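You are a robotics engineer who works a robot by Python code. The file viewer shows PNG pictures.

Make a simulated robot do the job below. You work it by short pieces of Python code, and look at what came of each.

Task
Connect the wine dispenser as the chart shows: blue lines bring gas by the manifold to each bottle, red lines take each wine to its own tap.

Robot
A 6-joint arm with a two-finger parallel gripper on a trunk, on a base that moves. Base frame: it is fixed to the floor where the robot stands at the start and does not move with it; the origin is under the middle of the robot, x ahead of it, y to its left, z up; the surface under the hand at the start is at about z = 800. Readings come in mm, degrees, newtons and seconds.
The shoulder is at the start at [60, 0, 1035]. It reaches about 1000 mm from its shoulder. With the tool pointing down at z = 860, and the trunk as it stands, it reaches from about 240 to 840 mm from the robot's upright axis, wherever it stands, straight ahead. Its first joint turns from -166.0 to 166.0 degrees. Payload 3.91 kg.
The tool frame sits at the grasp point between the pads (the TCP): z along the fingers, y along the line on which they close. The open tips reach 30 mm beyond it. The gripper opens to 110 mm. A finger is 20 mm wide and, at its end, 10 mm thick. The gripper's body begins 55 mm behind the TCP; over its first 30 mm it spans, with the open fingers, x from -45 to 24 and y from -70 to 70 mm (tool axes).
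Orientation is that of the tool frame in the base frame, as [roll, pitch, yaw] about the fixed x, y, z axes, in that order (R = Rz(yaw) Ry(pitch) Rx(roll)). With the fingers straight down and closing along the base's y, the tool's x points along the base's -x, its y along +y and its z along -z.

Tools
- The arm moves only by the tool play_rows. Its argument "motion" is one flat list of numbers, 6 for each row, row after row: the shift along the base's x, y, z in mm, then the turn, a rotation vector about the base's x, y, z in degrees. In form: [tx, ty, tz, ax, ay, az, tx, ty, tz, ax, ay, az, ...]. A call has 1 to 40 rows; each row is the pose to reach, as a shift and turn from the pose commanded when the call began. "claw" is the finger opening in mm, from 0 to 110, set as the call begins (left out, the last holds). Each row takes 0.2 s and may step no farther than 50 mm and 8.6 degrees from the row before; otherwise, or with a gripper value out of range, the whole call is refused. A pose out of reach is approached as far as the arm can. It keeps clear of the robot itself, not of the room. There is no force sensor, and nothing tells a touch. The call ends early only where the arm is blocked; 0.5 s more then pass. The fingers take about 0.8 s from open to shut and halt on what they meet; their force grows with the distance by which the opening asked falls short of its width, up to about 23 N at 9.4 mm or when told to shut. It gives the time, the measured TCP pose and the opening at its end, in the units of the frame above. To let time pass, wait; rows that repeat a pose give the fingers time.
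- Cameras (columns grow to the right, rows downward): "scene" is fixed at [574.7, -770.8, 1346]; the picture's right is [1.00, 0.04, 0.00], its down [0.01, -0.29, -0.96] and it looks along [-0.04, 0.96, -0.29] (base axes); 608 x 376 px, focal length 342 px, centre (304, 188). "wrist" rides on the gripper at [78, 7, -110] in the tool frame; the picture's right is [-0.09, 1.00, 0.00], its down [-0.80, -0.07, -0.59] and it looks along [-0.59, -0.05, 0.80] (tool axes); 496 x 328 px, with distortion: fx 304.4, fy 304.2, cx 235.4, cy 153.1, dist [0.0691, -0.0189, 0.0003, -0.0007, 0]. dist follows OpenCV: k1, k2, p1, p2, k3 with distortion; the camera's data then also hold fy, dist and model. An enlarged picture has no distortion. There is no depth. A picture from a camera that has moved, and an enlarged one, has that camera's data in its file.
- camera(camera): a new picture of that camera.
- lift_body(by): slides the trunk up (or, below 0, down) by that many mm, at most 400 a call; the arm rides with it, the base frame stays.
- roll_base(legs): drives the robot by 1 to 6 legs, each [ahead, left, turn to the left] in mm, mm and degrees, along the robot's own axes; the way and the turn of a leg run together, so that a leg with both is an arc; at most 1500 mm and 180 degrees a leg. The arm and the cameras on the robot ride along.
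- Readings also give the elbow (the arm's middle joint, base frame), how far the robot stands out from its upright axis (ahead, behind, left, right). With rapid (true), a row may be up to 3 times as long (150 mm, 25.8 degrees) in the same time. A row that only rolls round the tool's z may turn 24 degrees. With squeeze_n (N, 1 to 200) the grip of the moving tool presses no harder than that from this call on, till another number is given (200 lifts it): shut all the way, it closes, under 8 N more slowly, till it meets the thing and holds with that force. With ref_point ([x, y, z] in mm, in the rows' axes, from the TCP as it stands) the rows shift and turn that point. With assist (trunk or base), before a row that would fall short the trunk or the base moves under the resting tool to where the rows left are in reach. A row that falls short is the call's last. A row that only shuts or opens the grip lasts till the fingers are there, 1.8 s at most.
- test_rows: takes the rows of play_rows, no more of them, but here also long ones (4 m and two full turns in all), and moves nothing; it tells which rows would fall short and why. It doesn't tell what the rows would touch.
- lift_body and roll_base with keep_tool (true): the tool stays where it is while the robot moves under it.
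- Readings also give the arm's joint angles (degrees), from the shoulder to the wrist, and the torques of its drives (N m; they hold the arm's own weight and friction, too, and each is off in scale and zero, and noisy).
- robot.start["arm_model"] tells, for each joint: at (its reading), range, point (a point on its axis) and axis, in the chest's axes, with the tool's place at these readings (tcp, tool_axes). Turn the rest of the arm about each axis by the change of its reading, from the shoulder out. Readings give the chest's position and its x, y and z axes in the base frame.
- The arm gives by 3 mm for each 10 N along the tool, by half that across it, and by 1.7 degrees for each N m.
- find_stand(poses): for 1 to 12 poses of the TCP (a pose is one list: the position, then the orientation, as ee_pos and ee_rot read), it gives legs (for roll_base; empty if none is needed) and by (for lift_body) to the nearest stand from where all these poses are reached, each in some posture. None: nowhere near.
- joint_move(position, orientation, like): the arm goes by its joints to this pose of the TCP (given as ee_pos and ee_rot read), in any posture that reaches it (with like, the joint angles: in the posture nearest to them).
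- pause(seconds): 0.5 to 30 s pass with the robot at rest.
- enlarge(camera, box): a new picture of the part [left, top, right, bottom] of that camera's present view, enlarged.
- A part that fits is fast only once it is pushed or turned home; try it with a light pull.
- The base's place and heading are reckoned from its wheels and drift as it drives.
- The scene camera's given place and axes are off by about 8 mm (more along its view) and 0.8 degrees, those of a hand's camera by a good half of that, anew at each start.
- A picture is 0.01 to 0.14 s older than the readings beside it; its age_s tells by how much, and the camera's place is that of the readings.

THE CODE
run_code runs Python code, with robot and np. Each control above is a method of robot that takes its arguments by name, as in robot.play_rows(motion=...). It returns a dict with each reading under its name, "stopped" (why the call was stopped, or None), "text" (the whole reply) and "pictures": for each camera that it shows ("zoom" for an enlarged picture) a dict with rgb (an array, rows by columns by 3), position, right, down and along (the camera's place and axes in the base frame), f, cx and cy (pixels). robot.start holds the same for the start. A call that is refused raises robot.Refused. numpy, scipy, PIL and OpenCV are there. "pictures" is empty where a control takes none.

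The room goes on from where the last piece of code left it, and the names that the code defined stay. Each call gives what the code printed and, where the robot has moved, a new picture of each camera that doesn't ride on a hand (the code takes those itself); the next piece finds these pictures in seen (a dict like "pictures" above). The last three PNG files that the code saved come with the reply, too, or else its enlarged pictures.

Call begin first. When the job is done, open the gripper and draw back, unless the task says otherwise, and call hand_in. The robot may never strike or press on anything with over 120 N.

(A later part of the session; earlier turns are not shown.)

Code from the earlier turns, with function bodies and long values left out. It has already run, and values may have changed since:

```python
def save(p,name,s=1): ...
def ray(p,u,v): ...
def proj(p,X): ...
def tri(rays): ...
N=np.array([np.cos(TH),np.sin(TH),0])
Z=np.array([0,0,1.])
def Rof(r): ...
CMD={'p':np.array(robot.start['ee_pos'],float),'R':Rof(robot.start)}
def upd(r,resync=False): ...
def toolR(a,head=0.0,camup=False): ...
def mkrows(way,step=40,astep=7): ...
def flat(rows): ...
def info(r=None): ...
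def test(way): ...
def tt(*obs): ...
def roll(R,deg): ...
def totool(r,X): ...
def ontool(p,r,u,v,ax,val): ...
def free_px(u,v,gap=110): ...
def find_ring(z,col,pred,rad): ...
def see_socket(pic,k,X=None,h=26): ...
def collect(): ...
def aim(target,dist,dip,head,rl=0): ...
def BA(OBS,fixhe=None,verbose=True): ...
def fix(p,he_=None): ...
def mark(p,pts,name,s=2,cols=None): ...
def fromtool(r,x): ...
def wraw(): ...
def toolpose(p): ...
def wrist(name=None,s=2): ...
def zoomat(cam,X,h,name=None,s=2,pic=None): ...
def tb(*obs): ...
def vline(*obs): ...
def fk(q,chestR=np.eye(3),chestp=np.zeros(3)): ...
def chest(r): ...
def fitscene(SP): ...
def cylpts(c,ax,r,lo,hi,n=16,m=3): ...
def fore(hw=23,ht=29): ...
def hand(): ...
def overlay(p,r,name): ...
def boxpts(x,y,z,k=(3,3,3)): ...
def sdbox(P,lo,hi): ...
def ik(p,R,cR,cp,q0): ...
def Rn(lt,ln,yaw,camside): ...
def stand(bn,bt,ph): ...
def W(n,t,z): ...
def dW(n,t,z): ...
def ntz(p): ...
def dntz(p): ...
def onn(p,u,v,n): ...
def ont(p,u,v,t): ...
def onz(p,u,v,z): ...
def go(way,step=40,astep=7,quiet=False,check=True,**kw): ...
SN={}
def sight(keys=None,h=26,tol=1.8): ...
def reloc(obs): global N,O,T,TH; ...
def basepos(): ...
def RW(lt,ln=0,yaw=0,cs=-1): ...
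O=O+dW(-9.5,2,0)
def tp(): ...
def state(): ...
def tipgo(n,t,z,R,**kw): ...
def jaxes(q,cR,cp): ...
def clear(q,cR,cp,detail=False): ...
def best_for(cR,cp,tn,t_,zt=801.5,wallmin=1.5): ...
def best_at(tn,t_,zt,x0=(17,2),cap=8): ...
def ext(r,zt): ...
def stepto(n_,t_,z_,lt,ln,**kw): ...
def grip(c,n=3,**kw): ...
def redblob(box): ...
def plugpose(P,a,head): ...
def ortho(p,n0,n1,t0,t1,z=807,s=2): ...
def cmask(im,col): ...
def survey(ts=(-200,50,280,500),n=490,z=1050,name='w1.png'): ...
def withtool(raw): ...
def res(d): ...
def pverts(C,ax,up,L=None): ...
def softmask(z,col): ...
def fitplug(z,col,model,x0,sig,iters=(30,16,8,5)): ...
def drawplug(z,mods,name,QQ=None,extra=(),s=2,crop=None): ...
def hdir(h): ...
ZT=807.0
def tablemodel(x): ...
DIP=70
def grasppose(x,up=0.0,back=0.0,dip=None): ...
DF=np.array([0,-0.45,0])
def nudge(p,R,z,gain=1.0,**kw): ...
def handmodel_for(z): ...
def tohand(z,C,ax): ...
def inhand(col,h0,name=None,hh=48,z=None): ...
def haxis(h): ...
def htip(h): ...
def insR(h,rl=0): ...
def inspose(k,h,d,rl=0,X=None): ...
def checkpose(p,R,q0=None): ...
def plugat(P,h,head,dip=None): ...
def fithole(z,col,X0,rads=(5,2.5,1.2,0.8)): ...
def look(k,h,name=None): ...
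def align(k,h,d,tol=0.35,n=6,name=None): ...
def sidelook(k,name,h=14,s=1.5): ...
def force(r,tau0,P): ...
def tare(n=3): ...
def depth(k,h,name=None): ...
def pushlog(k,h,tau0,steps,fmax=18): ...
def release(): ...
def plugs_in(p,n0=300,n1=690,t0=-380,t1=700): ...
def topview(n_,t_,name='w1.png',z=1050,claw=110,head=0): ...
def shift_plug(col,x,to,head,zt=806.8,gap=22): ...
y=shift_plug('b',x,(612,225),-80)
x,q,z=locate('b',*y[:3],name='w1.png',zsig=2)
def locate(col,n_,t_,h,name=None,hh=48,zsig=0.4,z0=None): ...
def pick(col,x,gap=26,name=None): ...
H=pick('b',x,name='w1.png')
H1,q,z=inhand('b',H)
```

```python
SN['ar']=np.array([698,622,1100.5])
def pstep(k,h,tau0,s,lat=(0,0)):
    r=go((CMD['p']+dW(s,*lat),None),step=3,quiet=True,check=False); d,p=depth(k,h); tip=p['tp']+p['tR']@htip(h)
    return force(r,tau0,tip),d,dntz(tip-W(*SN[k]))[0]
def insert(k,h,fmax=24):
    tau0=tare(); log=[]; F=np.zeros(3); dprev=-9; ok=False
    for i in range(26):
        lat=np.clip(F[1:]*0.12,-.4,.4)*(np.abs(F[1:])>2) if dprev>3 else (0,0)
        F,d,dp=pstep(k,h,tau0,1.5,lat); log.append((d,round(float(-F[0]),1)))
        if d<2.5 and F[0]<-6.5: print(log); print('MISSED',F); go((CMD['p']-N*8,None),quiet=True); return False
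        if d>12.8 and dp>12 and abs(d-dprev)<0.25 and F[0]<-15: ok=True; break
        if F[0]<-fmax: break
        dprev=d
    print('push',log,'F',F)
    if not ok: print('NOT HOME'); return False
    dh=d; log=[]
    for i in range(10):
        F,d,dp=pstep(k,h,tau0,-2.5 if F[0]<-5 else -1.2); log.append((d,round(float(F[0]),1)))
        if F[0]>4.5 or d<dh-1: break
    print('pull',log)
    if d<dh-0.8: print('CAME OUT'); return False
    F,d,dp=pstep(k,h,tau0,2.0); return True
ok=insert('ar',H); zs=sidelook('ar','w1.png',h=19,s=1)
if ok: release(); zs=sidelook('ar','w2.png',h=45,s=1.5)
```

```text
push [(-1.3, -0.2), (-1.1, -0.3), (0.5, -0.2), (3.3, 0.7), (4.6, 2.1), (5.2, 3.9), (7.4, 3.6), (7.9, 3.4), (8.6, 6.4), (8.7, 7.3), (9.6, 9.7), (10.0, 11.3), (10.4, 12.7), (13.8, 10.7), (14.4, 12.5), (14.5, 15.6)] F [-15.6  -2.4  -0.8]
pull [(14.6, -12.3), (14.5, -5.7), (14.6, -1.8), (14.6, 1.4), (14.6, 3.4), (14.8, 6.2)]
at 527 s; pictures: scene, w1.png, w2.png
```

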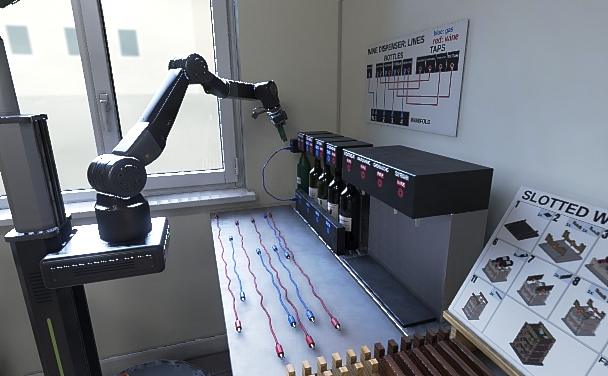

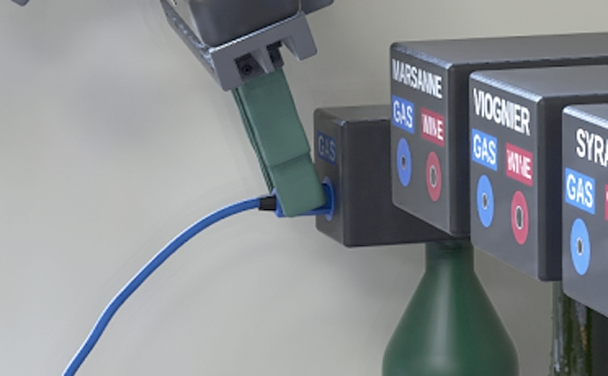

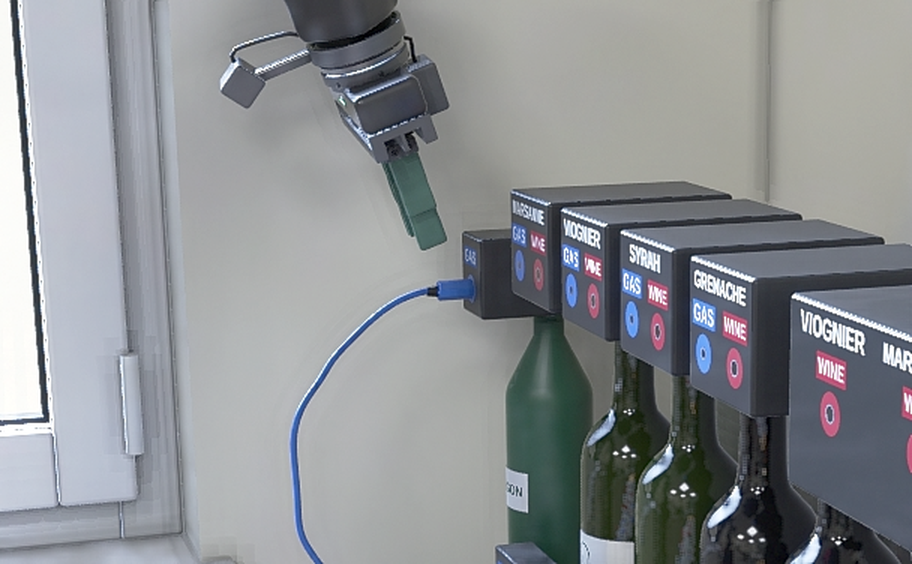

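```python
def fetch(col,x,via=(),gap=26,name='w1.png'):
    x=np.array([*x[:3],ZT]); print('pose check',*checkpose(*grasppose(x),q0=None))
    for v in via: go(v,quiet=True,claw=gap)
    go(grasppose(x,70),quiet=True,claw=gap); x,q,z=locate(col,*x[:3],hh=44)
    go(grasppose(x,25),quiet=True,step=20); x,q,z=locate(col,*x[:3],name=name,hh=70); print(x,q); return x
x=fetch('r',(564.5,-248.7,-89),via=[[(W(560,560,1220),toolR(70,0)),(W(500,200,1150),toolR(75,-20)),(W(540,-150,1020),toolR(75,-70))]])
```

```text
pose check [ 29.  71.   0.  68. -31.  35.  85.] 0.0 [(96.6, ('grip', 'plate')), (107.6, ('hand', 'tower')), (113.8, ('fore', 'tower'))]
[ 562.7 -247.1  -90.1  806.8] (71, 0.08, 806.4)
at 535 s; pictures: scene, w1.png
```

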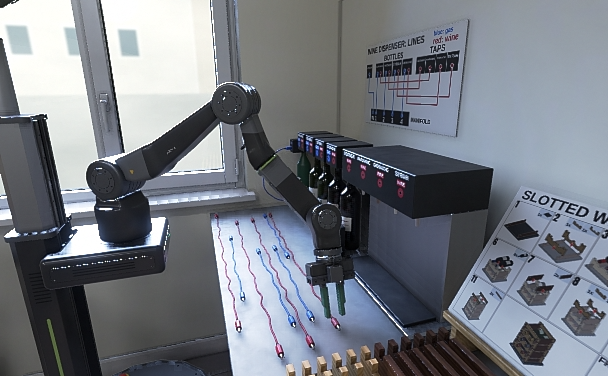

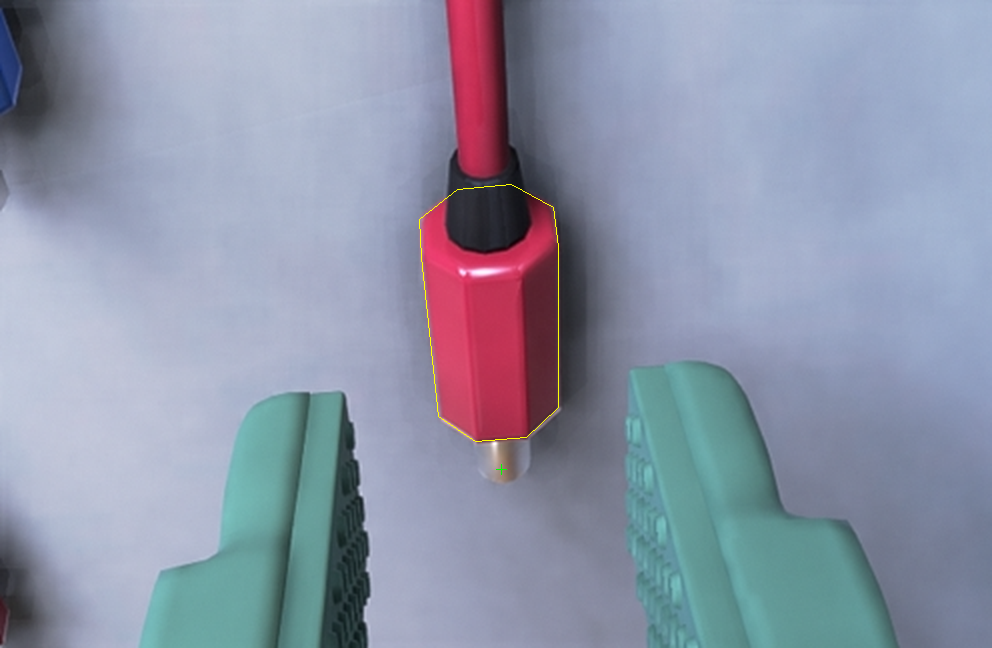

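```python
H=pick('r',x)
r=go([(CMD['p']+Z*25,None),plugat((610,-250,950),H,-85),plugat((615,-250,1150),H,-60),plugat((615,-240,1300),H,-30)],step=18,astep=4)
save(robot.enlarge(camera='scene',box=[195,150,435,376])['pictures']['zoom'],'w1.png',1.5)
r=go([plugat((620,-200,1170),H,-5),inspose('t3',H,25)],step=18,astep=4)
H1,q,z=inhand('r',H); print(H1,q)
e=align('t3',H,12,tol=0.8); e=align('t3',H,4,name='w2.png'); zs=sidelook('t3','w3.png',h=30,s=1)
```

```text
pick err [ 0.6 -0.5 -0.8] (106, 0.12, 805.4) [ 563.8 -247.   -89.8  806.4]
gap 12.8 before [-0.9  0.1 29.  70.1  0.1] held [-1.2 -0.6 28.8 70.1  0. ] (106, 0.16)
t 544.1 ntz [ 605.  -233.5 1325.8] rot [-180.0, 19.9, 169.9] gap 12.8 q [31.3, 42.9, 0.0, 31.3, 0.5, 85.8, -1.6] stop None
  err [-0.8  0.4 -0.9] [0.  0.  0.2]
t 547.1 ntz [ 635.3 -193.3 1160.8] rot [179.8, 19.8, -160.4] gap 12.8 q [29.9, 46.7, 0.0, 49.1, 10.7, 67.2, -32.6] stop None
  err [-0.4 -1.2 -1.4] [ 0.2  0.1 -0. ]
[-1.5 -0.3 28.7 70.1  0. ] (71, 0.09)
  e [24.23, 0.46, 0.71] r 4.63 72 off [-0.2  0.8 -0.4]
  e [13.26, -1.32, -0.06] r 4.66 72 off [-0.5 -0.  -0.8]
  e [10.95, 0.35, 0.61] r 4.65 72 off [-0.8 -0.4 -1.3]
  e [10.95, 0.35, 0.61] r 4.65 72 off [-0.8 -0.4 -1.3]
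  e [4.12, -0.22, -0.07] r 4.64 52 off [-0.6 -0.9 -1. ]
at 550 s; pictures: scene, w1.png, w2.png, w3.png
```

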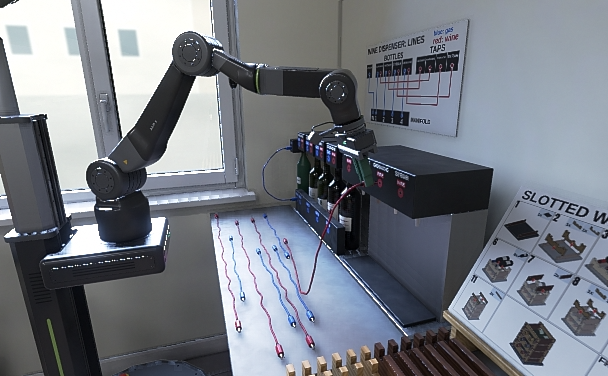

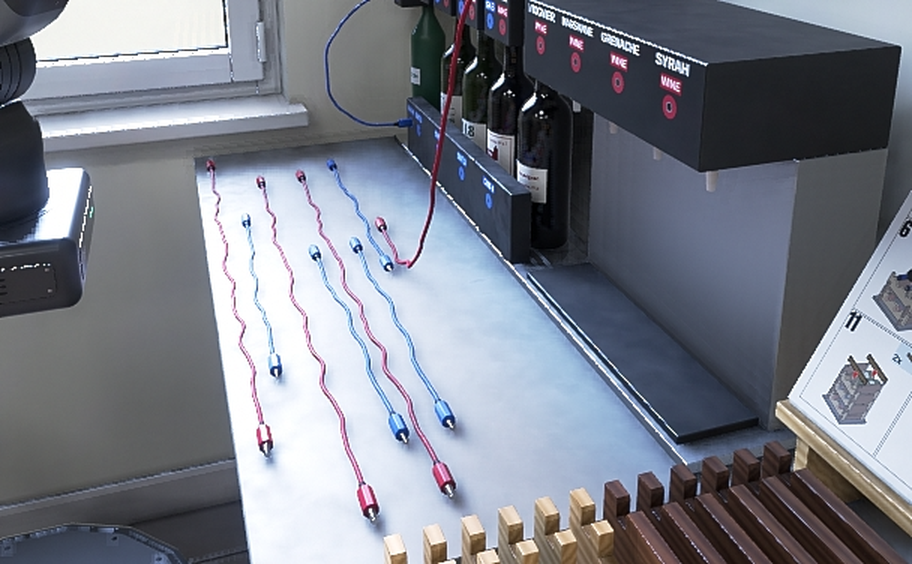

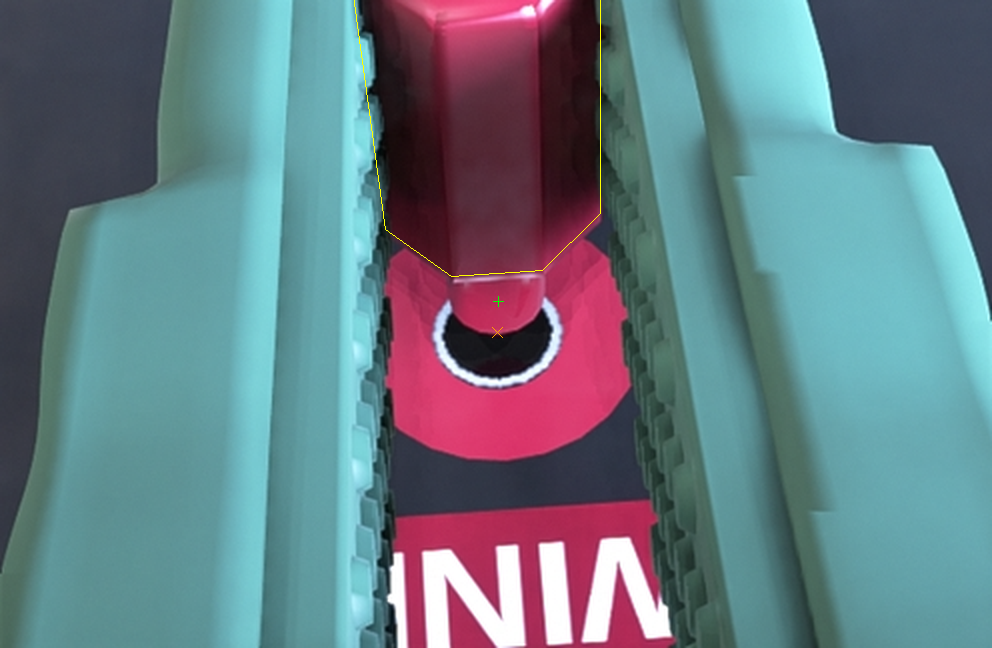

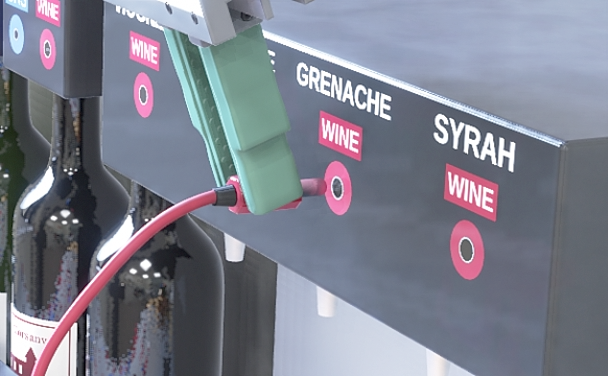

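```python
ok=insert('t3',H)
if ok:
    release(); zs=sidelook('t3','w2.png',h=30,s=1)
    go([(W(560,-150,1230),toolR(75,0)),(W(500,100,1150),toolR(90,0))],quiet=True); pl=topview(520,220)
else: zs=sidelook('t3','w2.png',h=30,s=1)
```

```text
push [(0.1, 0.1), (1.2, 0.1), (1.2, 0.1), (3.9, -0.4), (4.4, 2.2), (4.5, 7.5), (4.3, 7.9), (4.2, 11.6), (7.0, 3.4), (7.5, 4.3), (8.2, 6.2), (9.0, 9.0), (9.8, 11.6), (10.2, 13.4), (13.4, 10.6), (14.2, 10.9), (14.2, 12.8), (14.2, 15.2)] F [-15.2   0.7  -1.8]
pull [(14.2, -9.9), (14.3, -5.0), (14.2, -1.9), (14.4, 1.3), (14.4, 4.6)]
[('b', 455.7, 201.0, 85.1), ('b', 515.5, 206.8, 89.2), ('b', 543.2, 139.2, -89.2), ('r', 565.8, 253.2, 85.6)]
at 570 s; pictures: scene, w2.png, w1.png
```

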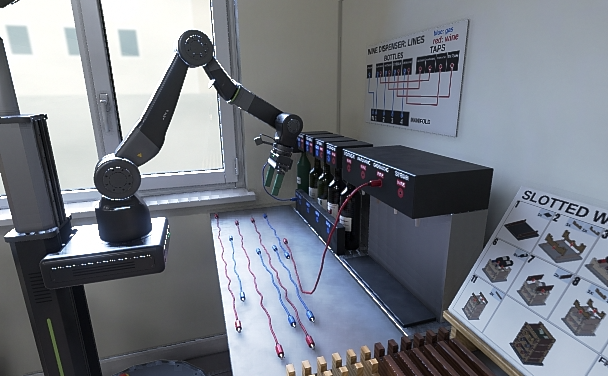

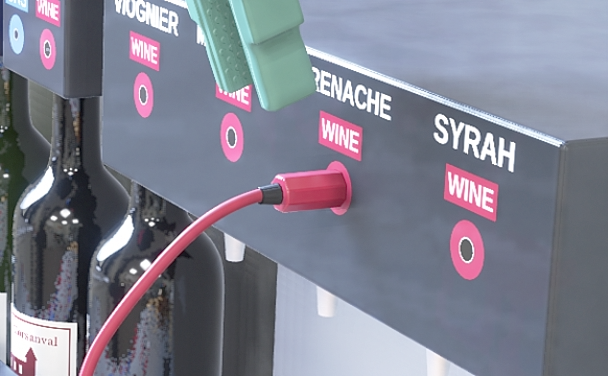

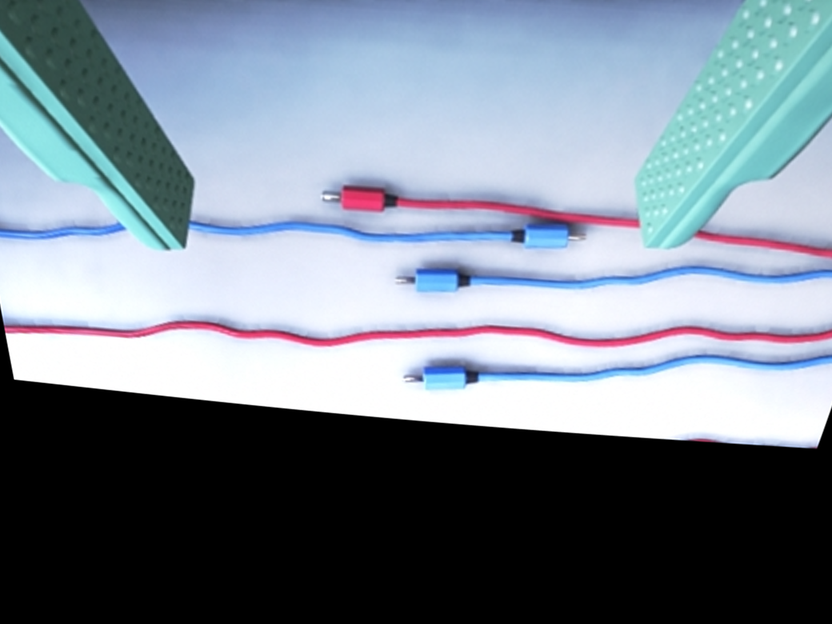

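```python
x=fetch('r',(565.8,253.2,85.6),via=[(W(540,230,1020),toolR(85,45))],gap=19,name=None)
H=pick('r',x,gap=19,name='w1.png')
r=go([(CMD['p']+Z*25,None),plugat((580,240,920),H,78),plugat((595,180,1060),H,40),plugat((620,110,1135),H,5),inspose('w4',H,25)],step=18,astep=4)
H1,q,z=inhand('r',H); print(H1,q)
e=align('w4',H,12,tol=0.8); e=align('w4',H,4,name='w2.png'); zs=sidelook('w4','w3.png',h=22,s=1)
```

```text
pose check [  -6.   62.    0.   81.   33.   38. -106.] 0.0 [(76.3, ('grip', 'manif')), (88.2, ('fore', 'heads')), (98.5, ('grip', 'plate'))]
[567.  255.6  86.2 806. ] (70, 0.06, 803.5)
pick err [0.  2.  0.3] (97, 0.08, 803.6) [566.7 255.1  86.1 806. ]
gap 12.9 before [-2.5 -0.4 28.5 69.8  0.1] held [-2.3 -0.4 28.7 69.8  0. ] (106, 0.27)
t 585.5 ntz [ 633.1  106.  1159. ] rot [-179.6, 20.1, -160.5] gap 13.0 q [0.6, 32.0, 0.0, 76.5, -0.1, 51.3, -0.5] stop None
  err [-1.5  0.3 -2.7] [-0.4  0.1 -0.3]
[-2.3 -0.3 28.7 69.8  0. ] (68, 0.17)
  e [25.88, -1.06, 2.62] r 4.64 72 off [-0.7  0.8 -1.4]
  e [11.31, 1.34, -2.42] r 4.65 57 off [-0.6 -0.6 -0.9]
  e [10.67, -0.42, 0.41] r 4.62 72 off [-0.3  0.3 -0.5]
  e [10.67, -0.42, 0.41] r 4.62 72 off [-0.3  0.3 -0.5]
  e [6.76, -0.89, -0.76] r 4.69 54 off [-0.4 -0.1 -0.6]
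  e [1.84, -0.2, 1.24] r 4.63 51 off [-0.1 -0.8 -0.2]
  e [4.12, 0.6, -0.33] r 4.64 52 off [ 0.2 -0.7  0.2]
  e [4.11, 0.43, -0.3] r 4.64 51 off [ 0.2 -0.7  0.3]
  e [4.09, 0.41, -0.31] r 4.64 52 off [ 0.2 -0.8  0.4]
at 590 s; pictures: scene, w1.png, w2.png, w3.png
```

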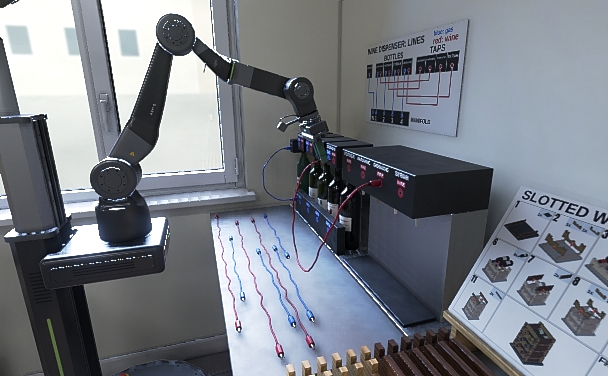

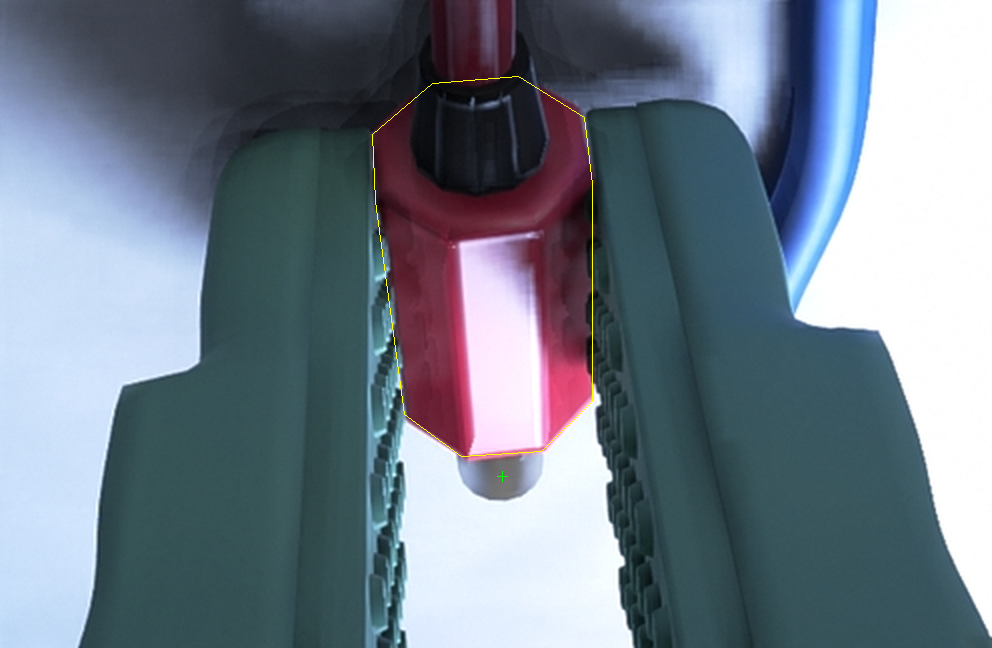

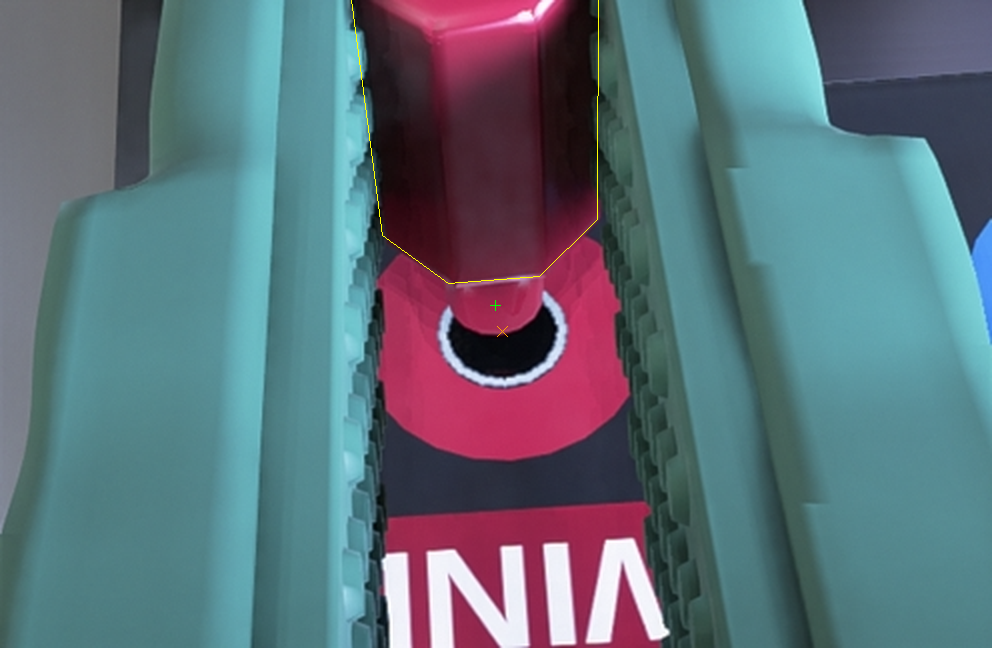

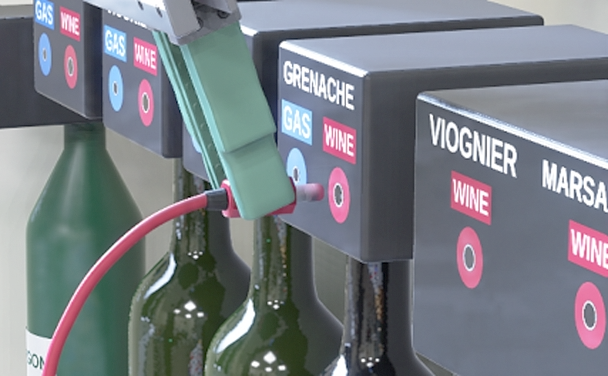

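```python
RAYD=np.array([0.519,0,-0.855])
H=H+np.r_[RAYD*2.0,0,0]
e=align('w4',H,3,name=None); zs=sidelook('w4','w3.png',h=16,s=1)
```

```text
e [5.65, 0.4, -1.56] r 4.64 52 off [ 0.2 -0.8  0.4]
  e [2.81, -0.33, 0.34] r 4.66 52 off [-0.9 -0.7 -1.4]
at 591 s; pictures: scene, w3.png
```

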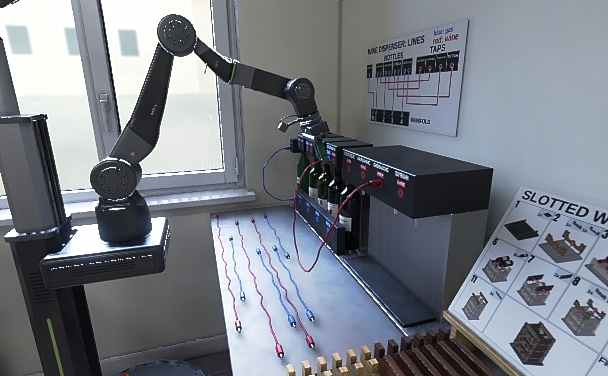

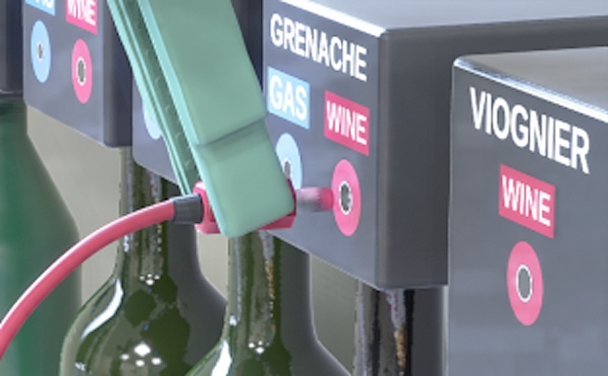

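```python
def locate(col,n_,t_,h,name=None,hh=48,zsig=0.4,z0=None):
    z=zoomat('wrist',W(n_,t_,ZT),hh)
    x,q,QQ=fitplug(z,col,tablemodel,[n_,t_,h,ZT],np.array([10,10,10,5]))
    if x is None:
        save(z,name or 'w1.png'); raise RuntimeError('no plug')
    zf=ZT+0.5+(0.25*np.clip(x[3]-ZT,-2,2) if col=='b' and zsig>0.3 else 0); C=W(x[0],x[1],x[3]); o=z['position']; C=ntz(o+(C-o)*(zf+O[2]-o[2])/(C[2]-o[2])); q=(*q,round(float(x[3]),1)); x=np.array([C[0],C[1],x[2],zf])
    if name: drawplug(z,[tablemodel(x)],name)
    return x,q,z
def grasppose(x,up=0.0,back=0.0,dip=None):
    R=toolR(dip or DIP,x[2]); tip=W(x[0],x[1],ZT-2.4+up)-hdir(x[2])*back
    return tip-R@(np.array([0,0,30.])+DF),R
ok=insert('w4',H)
if ok:
    release(); zs=sidelook('w4','w2.png',h=30,s=1)
    go([(W(540,130,1230),toolR(75,0)),(W(470,220,1150),toolR(90,0))],quiet=True); pl=topview(470,200)
else: zs=sidelook('w4','w2.png',h=22,s=1)
```

```text
push [(0.1, 0.1), (-0.4, 0.1), (1.6, -0.2), (3.5, 1.2), (4.5, 1.7), (5.7, 3.7), (6.3, 4.6), (8.3, 3.7), (9.1, 6.7), (9.4, 8.3), (9.8, 10.1), (10.6, 11.9), (12.9, 10.5), (14.5, 10.4), (14.9, 12.6), (14.7, 15.8)] F [-15.8  -0.2  -0.4]
pull [(14.7, -11.1), (14.8, -6.0), (14.9, 1.3), (15.0, 5.9)]
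[('b', 454.1, 200.2, 87.4), ('b', 514.3, 206.0, 89.0), ('b', 541.9, 138.2, -88.3)]
at 608 s; pictures: scene, w2.png, w1.png
```

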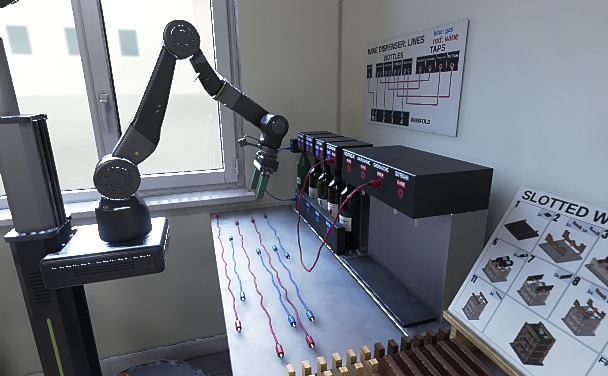

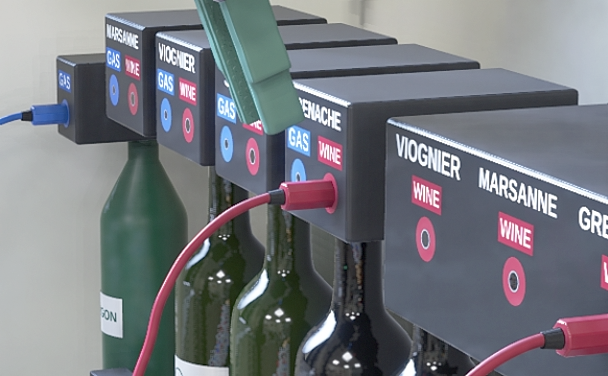

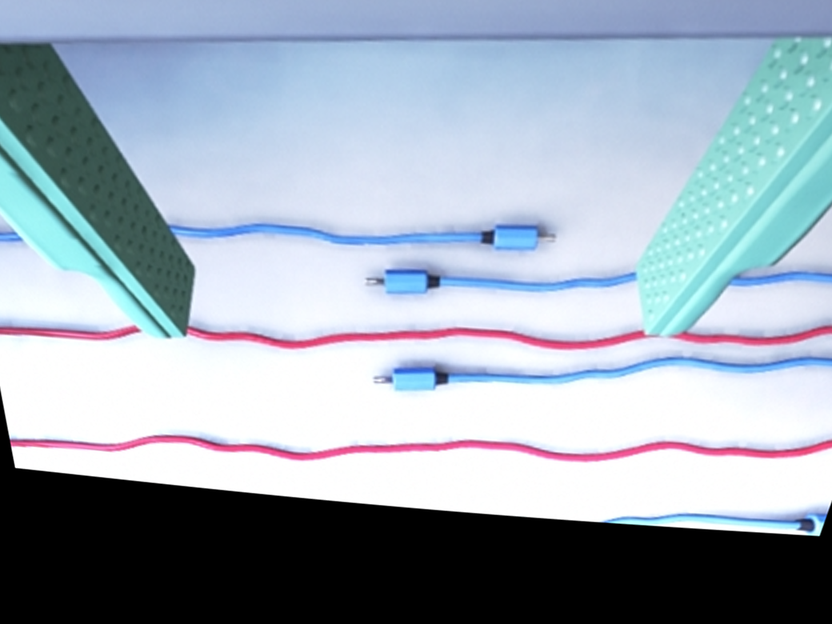

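```python
def present(k,h,way,rl=0,name='w2.png',side='w3.png'):
    col='r' if k[0] in 'tw' else 'b'
    print('clear',*checkpose(*inspose(k,h,-14,rl),q0=[-10,50,0,60,-10,40,10]))
    go([(CMD['p']+Z*25,None)]+way+[inspose(k,h,25,rl)],step=18,astep=4,quiet=True)
    h1,q,z=inhand(col,h); print('shift in hand',(h1-h)[:3],q)
    align(k,h,12,tol=0.8); e=align(k,h,3.5,name=name); sidelook(k,side,h=17,s=1); return e
x=fetch('b',(541.9,138.2,-88.3),via=[(W(500,220,1020),toolR(85,-50))],gap=22,name=None)
H=pick('b',x,gap=22,name=None)
e=present('o4',H,[plugat((580,140,870),H,-70),plugat((615,150,885),H,-25)],rl=-20)
```

```text
pose check [-11.  63.   0.  95. -40.  32. 135.] 0.0 [(98.9, ('grip', 'manif')), (114.1, ('grip', 'plate')), (121.1, ('hand', 'manif'))]
[543.7 141.3 -90.8 807.8] (70, 0.06, 808.4)
pick err [-0.6 -0.1 -0.1] (105, 0.07, 807.1) [542.5 140.9 -90.4 807.5]
gap 12.9 before [-0.9 -0.9 27.9 69.9  0.4] held [-0.8 -0.5 27.9 69.9  0. ] (97, 0.09)
clear [ -9.  61.   0.  85. -56.  27.  54.] 0.0 [(13.2, ('grip', 'manif')), (35.3, ('grip', 'bottles')), (47.3, ('hand', 'heads'))]
shift in hand [-0.3 -0.1 -0.2] (67, 0.12)
  e [26.55, -0.79, 0.64] r 3.36 72 off [-0.3 -0.2 -0.5]
  e [11.93, -0.91, -0.59] r 3.31 72 off [-0.4 -1.1 -0.3]
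  e [12.32, 0.63, -0.1] r 3.35 72 off [-0.7 -0.3 -1.1]
  e [12.33, 0.63, -0.09] r 3.33 72 off [-0.7 -0.3 -1.1]
  e [3.71, 0.6, 0.21] r 3.24 59 off [-0.3  0.7 -0.8]
  e [3.48, -0.29, 1.04] r 3.23 61 off [ 0.2  1.2 -0.1]
  e [3.64, -0.31, -0.21] r 3.24 54 off [-0.4  0.3 -0.8]
at 626 s; pictures: scene, w2.png, w3.png
```

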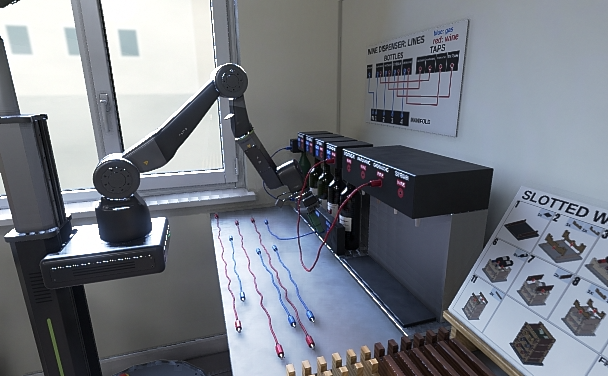

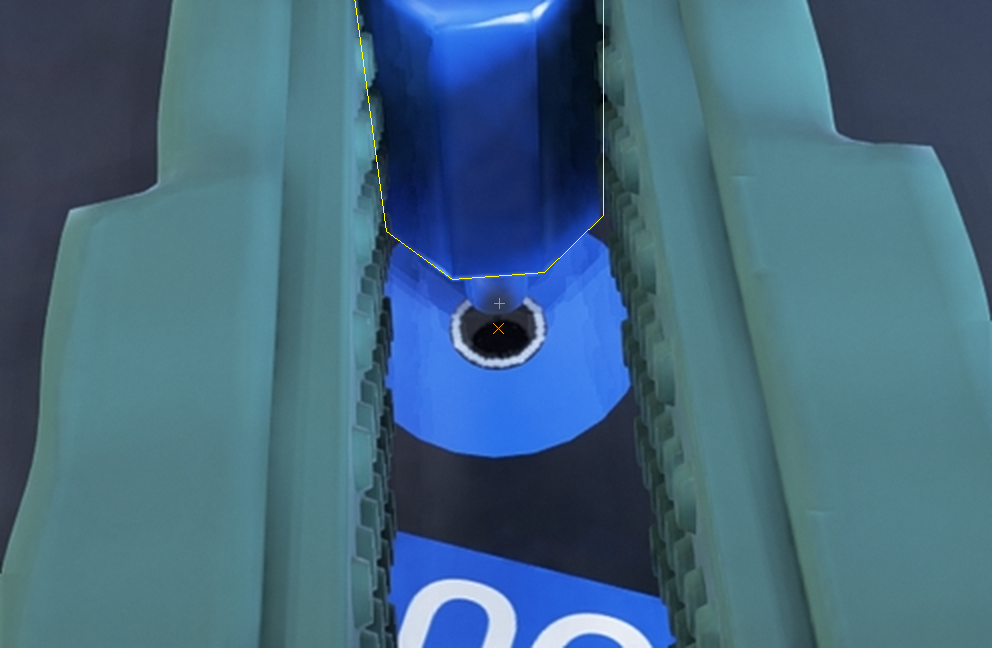

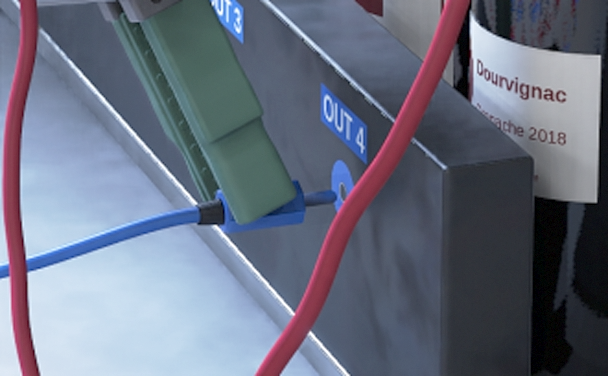

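```python
go((CMD['p']+Z*0.6,None),quiet=True,check=False)
ok=insert('o4',H)
if ok:
    release(); zs=sidelook('o4','w2.png',h=30,s=1)
    go([(W(540,260,980),toolR(75,0)),(W(470,330,1050),toolR(90,0))],quiet=True); pl=topview(470,400)
else: zs=sidelook('o4','w2.png',h=22,s=1)
```

```text
push [(-0.7, 0.2), (1.6, -0.5), (4.0, -0.0), (4.4, 1.1), (5.4, 4.4), (5.8, 3.6), (8.1, 2.6), (8.3, 3.6), (9.4, 8.8), (10.2, 11.1), (10.4, 12.0), (10.8, 14.4), (13.9, 10.1), (14.7, 11.4), (14.7, 15.5)] F [-15.5   2.4  -0.7]
pull [(14.8, -10.7), (14.8, -3.5), (14.8, -0.6), (14.9, 0.1), (15.0, 4.5)]
[('b', 457.8, 200.1, 90.0), ('b', 518.1, 203.8, 96.5), ('b', 538.3, 470.3, 88.8), ('b', 652.1, 591.2, 142.6), ('r', 415.9, 504.4, 90.9), ('r', 486.6, 511.0, 90.1)]
at 642 s; pictures: scene, w2.png, w1.png
```

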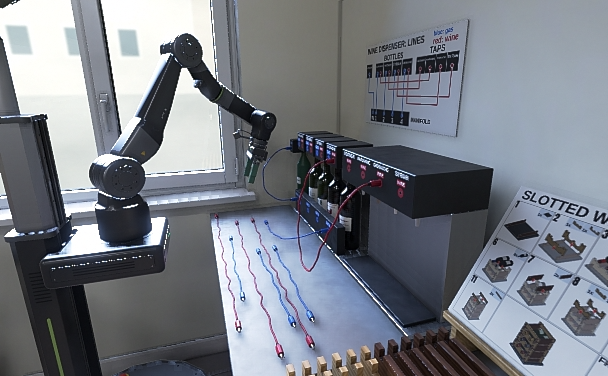

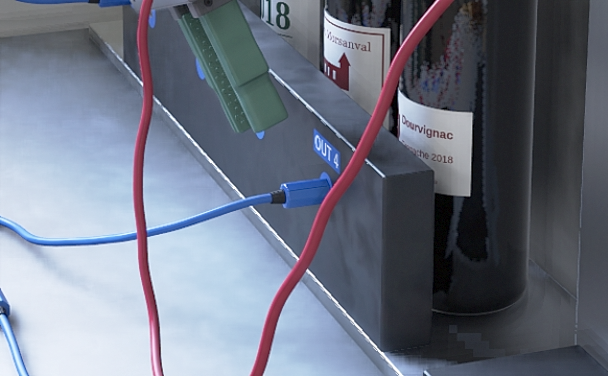

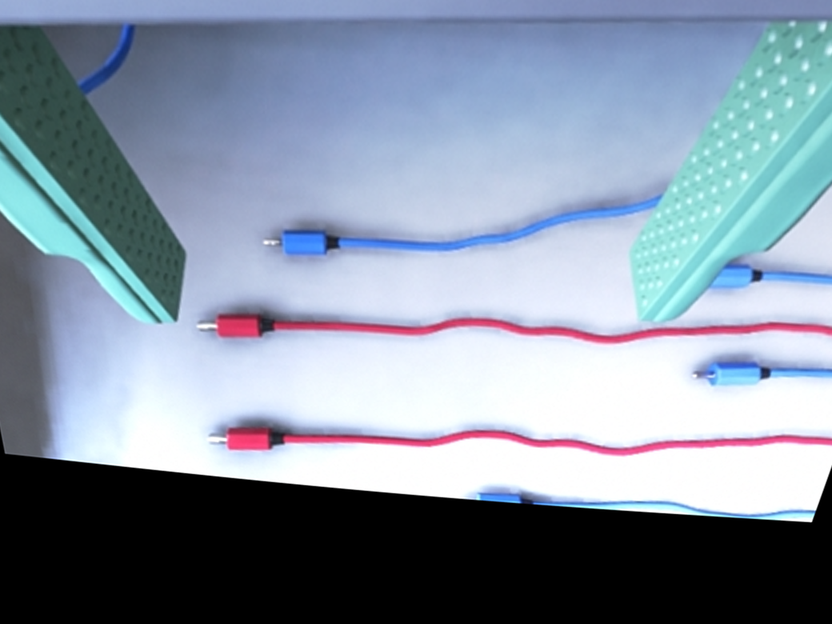

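```python
x=fetch('b',(538.3,470.3,88.8),via=[(W(490,400,1000),toolR(85,50))],name=None)
H=pick('b',x,name=None)
e=present('g4',H,[plugat((550,410,900),H,80),plugat((575,280,1040),H,45),plugat((610,175,1135),H,8)])
```

```text
pose check [-30.  64.   0.  77.  32.  33. -86.] 0.0 [(103.3, ('grip', 'manif')), (117.4, ('grip', 'plate')), (125.5, ('hand', 'manif'))]
[536.4 469.1  89.7 807.5] (72, 0.05, 806.9)
pick err [ 0.   0.3 -0.7] (106, 0.06, 807.0) [536.1 469.1  89.5 807.5]
gap 12.8 before [-1.  -0.5 28.5 70.2 -0.1] held [-1.  -0.4 28.5 70.2  0. ] (107, 0.06)
clear [-4. 37.  0. 69. -2. 55.  4.] 0.0 [(12.5, ('grip', 'heads')), (65.8, ('grip', 'tower')), (83.0, ('hand', 'heads'))]
shift in hand [-0.4 -0.3 -0.2] (97, 0.2)
  e [26.53, -3.37, -0.88] r 3.31 72 off [-0.1  0.7 -0.3]
  e [12.27, 1.49, 1.9] r 3.29 72 off [-0.3 -0.6 -0.4]
  e [11.79, 0.32, -0.36] r 3.27 72 off [-0.1  0.8 -0.1]
  e [11.79, 0.32, -0.36] r 3.28 72 off [-0.1  0.8 -0.1]
  e [5.0, 0.53, 0.43] r 2.86 42 off [0.  1.2 0. ]
  e [2.25, -1.17, -0.36] r 3.17 52 off [-0.2  0.8 -0.3]
  e [3.23, 0.85, 0.27] r 2.87 38 off [-0.1  0.5 -0.1]
  e [3.09, 1.11, 0.04] r 3.24 55 off [-0.6 -0.3 -0.9]
  e [2.71, -0.74, -0.4] r 3.2 52 off [-0.2  0.7 -0.3]
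at 662 s; pictures: scene, w2.png, w3.png
```

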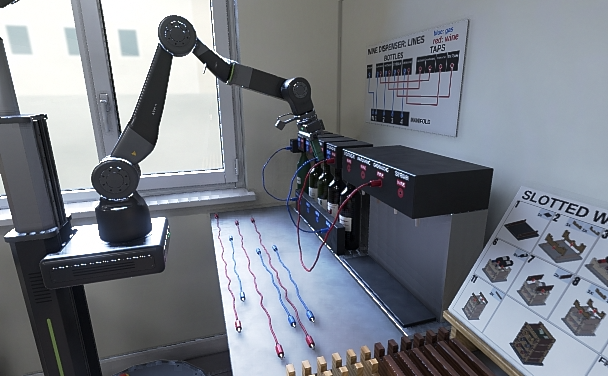

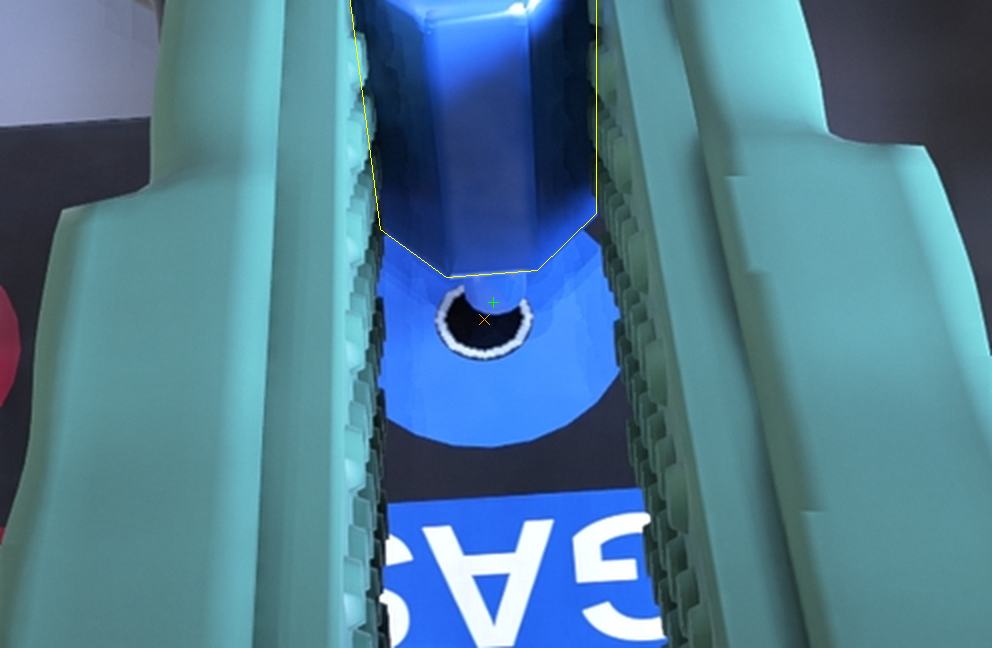

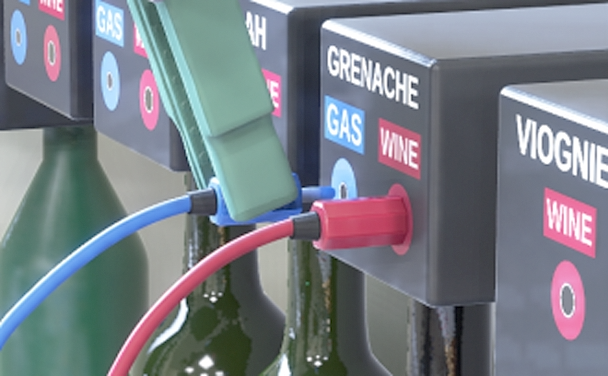

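```python
def align(k,h,d,tol=0.45,n=8,name=None):
    log=[]
    for i in range(n):
        e,rr,good,z,off=look(k,h,name); log.append(e.round(1).tolist())
        if good<15: print(log); raise RuntimeError('hole not seen')
        if max(abs(e[1]),abs(e[2]))<tol and abs(e[0]-d)<1.6: break
        g=1 if abs(e[0]-d)>3 else 0.6
        if i<n-1: go((CMD['p']+dW(e[0]-d if abs(e[0]-d)>1 else 0,e[1],e[2])*g,None),step=6,quiet=True,check=False)
    print('align',log,'r',rr,good); return e
align('g4',H,3)
ok=insert('g4',H)
if ok:
    release(); go([(W(500,200,1230),toolR(75,0))],quiet=True); zs=sidelook('g4','w2.png',h=30,s=1)
    save(robot.enlarge(camera='scene',box=[195,125,435,376])['pictures']['zoom'],'w1.png',2)
else: zs=sidelook('g4','w2.png',h=22,s=1)
```

```text
align [[2.7, -0.7, -0.4], [2.0, -0.4, 0.8], [2.5, 0.3, 0.6], [1.8, 0.1, -0.2]] r 3.18 51
push [(-0.2, -0.2), (1.7, 0.1), (4.4, 0.0), (4.6, 0.2), (5.1, 1.8), (6.1, 3.8), (7.6, 3.4), (8.6, 4.1), (9.0, 5.5), (8.9, 6.1), (9.7, 8.2), (10.7, 11.8), (10.9, 13.0), (14.0, 10.7), (14.8, 10.9), (14.8, 16.1)] F [-16.1  -0.8  -1.9]
pull [(14.8, -12.1), (14.9, -6.5), (15.1, 0.7), (15.1, 5.5)]
at 677 s; pictures: scene, w2.png, w1.png
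```

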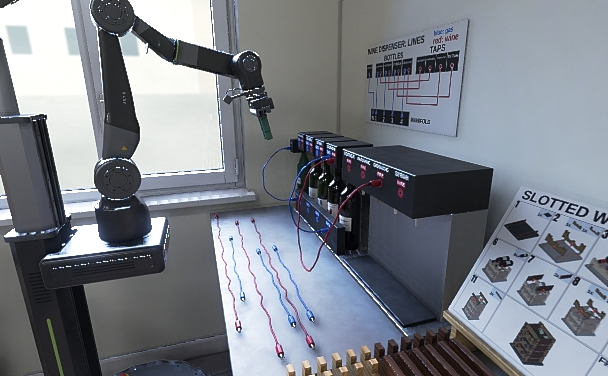

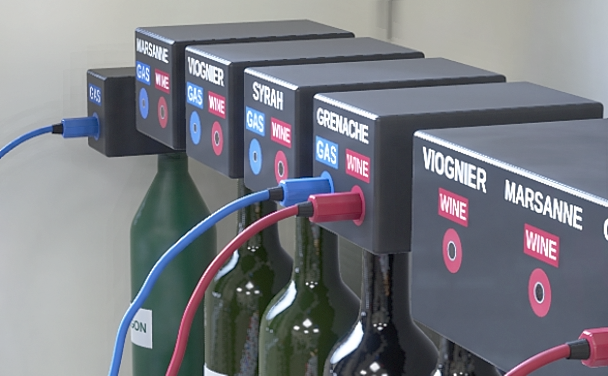

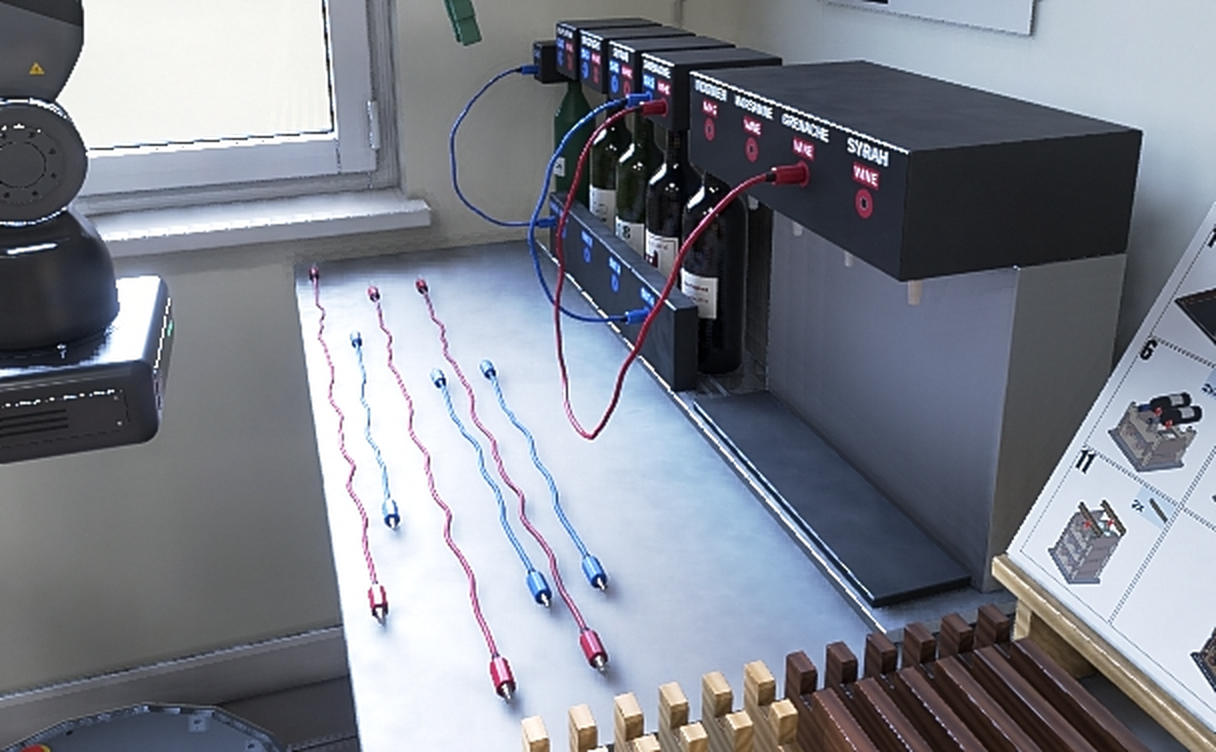

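```python
x=fetch('b',(514.3,206,89),via=[(W(460,250,1150),toolR(80,30)),(W(470,240,1000),toolR(75,80))],gap=22,name=None)
H=pick('b',x,gap=22,name=None)
e=present('o1',H,[plugat((520,300,860),H,88),plugat((560,430,880),H,55),plugat((615,488,882),H,10)],rl=15)
```

```text
pose check [  -0.   60.    0.   88.   35.   36. -118.] 0.0 [(123.8, ('fore', 'heads')), (127.3, ('grip', 'manif')), (137.6, ('grip', 'plate'))]
[516.6 207.2  90.  807.4] (74, 0.04, 806.5)
pick err [0.1 0.3 0.1] (96, 0.04, 805.7) [515.8 207.5  89.8 807.2]
gap 12.8 before [-1.1 -0.6 27.7 70.  -0.3] held [-1.  -0.3 27.8 70.   0. ] (80, 0.12)
clear [-31.  64.   0.  65.   4.  26.  31.] 0.0 [(13.3, ('grip', 'manif')), (35.2, ('grip', 'bottles')), (45.1, ('hand', 'heads'))]
shift in hand [-0.2 -0.3 -0.1] (86, 0.17)
align [[26.2, -4.1, -0.1], [11.7, 1.8, 0.6], [12.5, 0.7, 0.5]] r 3.25 72
align [[12.5, 0.6, 0.5], [2.5, -0.4, 0.0]] r 3.18 53
at 698 s; pictures: scene, w2.png, w3.png
```

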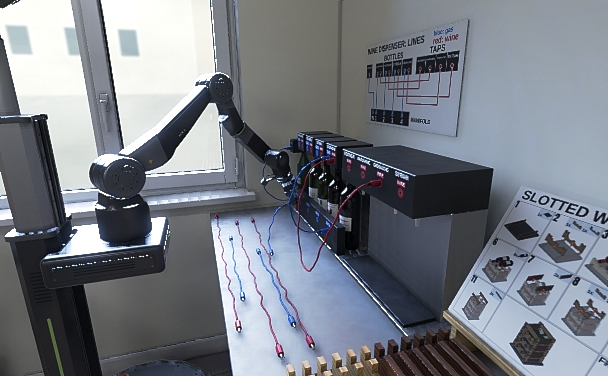

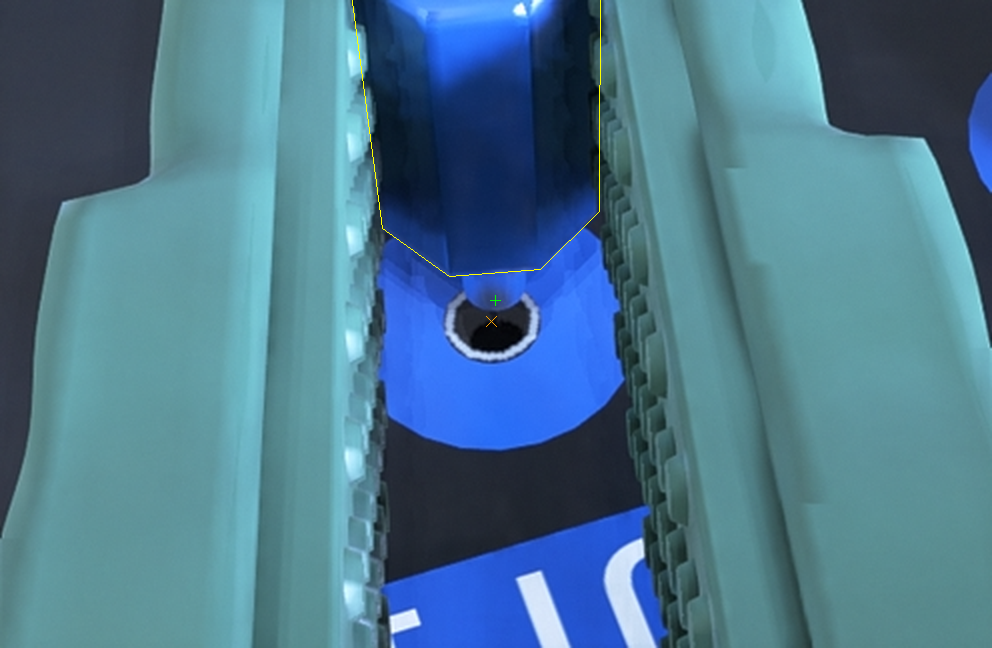

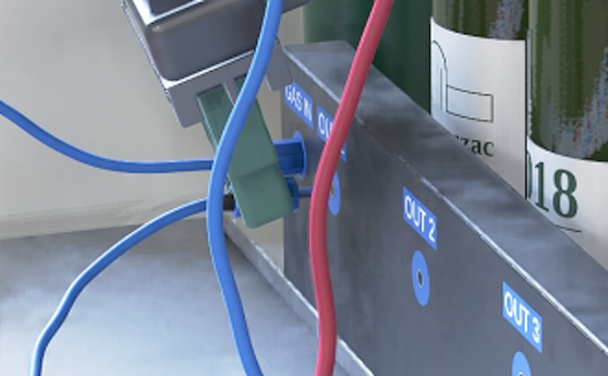

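```python
ok=insert('o1',H)
if ok:
    release(); go([(W(530,420,980),toolR(75,0)),(W(450,330,1050),toolR(90,0))],quiet=True); pl=topview(460,270); zs=sidelook('o1','w2.png',h=30,s=1)
else: zs=sidelook('o1','w2.png',h=22,s=1)
```

```text
push [(-0.2, 0.2), (1.1, 0.0), (4.5, 1.1), (5.2, 2.1), (5.2, 2.7), (6.1, 3.8), (7.8, 2.9), (8.7, 5.2), (9.0, 6.9), (9.7, 8.3), (10.0, 10.4), (10.7, 13.1), (11.1, 14.1), (14.9, 11.7), (14.8, 12.7), (14.8, 16.9)] F [-16.9  -0.7   1.8]
pull [(14.9, -9.3), (14.8, -4.1), (15.0, -0.5), (15.0, 3.0), (15.1, 6.6)]
[('b', 454.1, 201.5, 87.7), ('b', 494.1, 184.3, -97.1), ('b', 651.5, 109.6, 113.1), ('r', 483.0, 512.2, 89.5)]
at 716 s; pictures: scene, w1.png, w2.png
```

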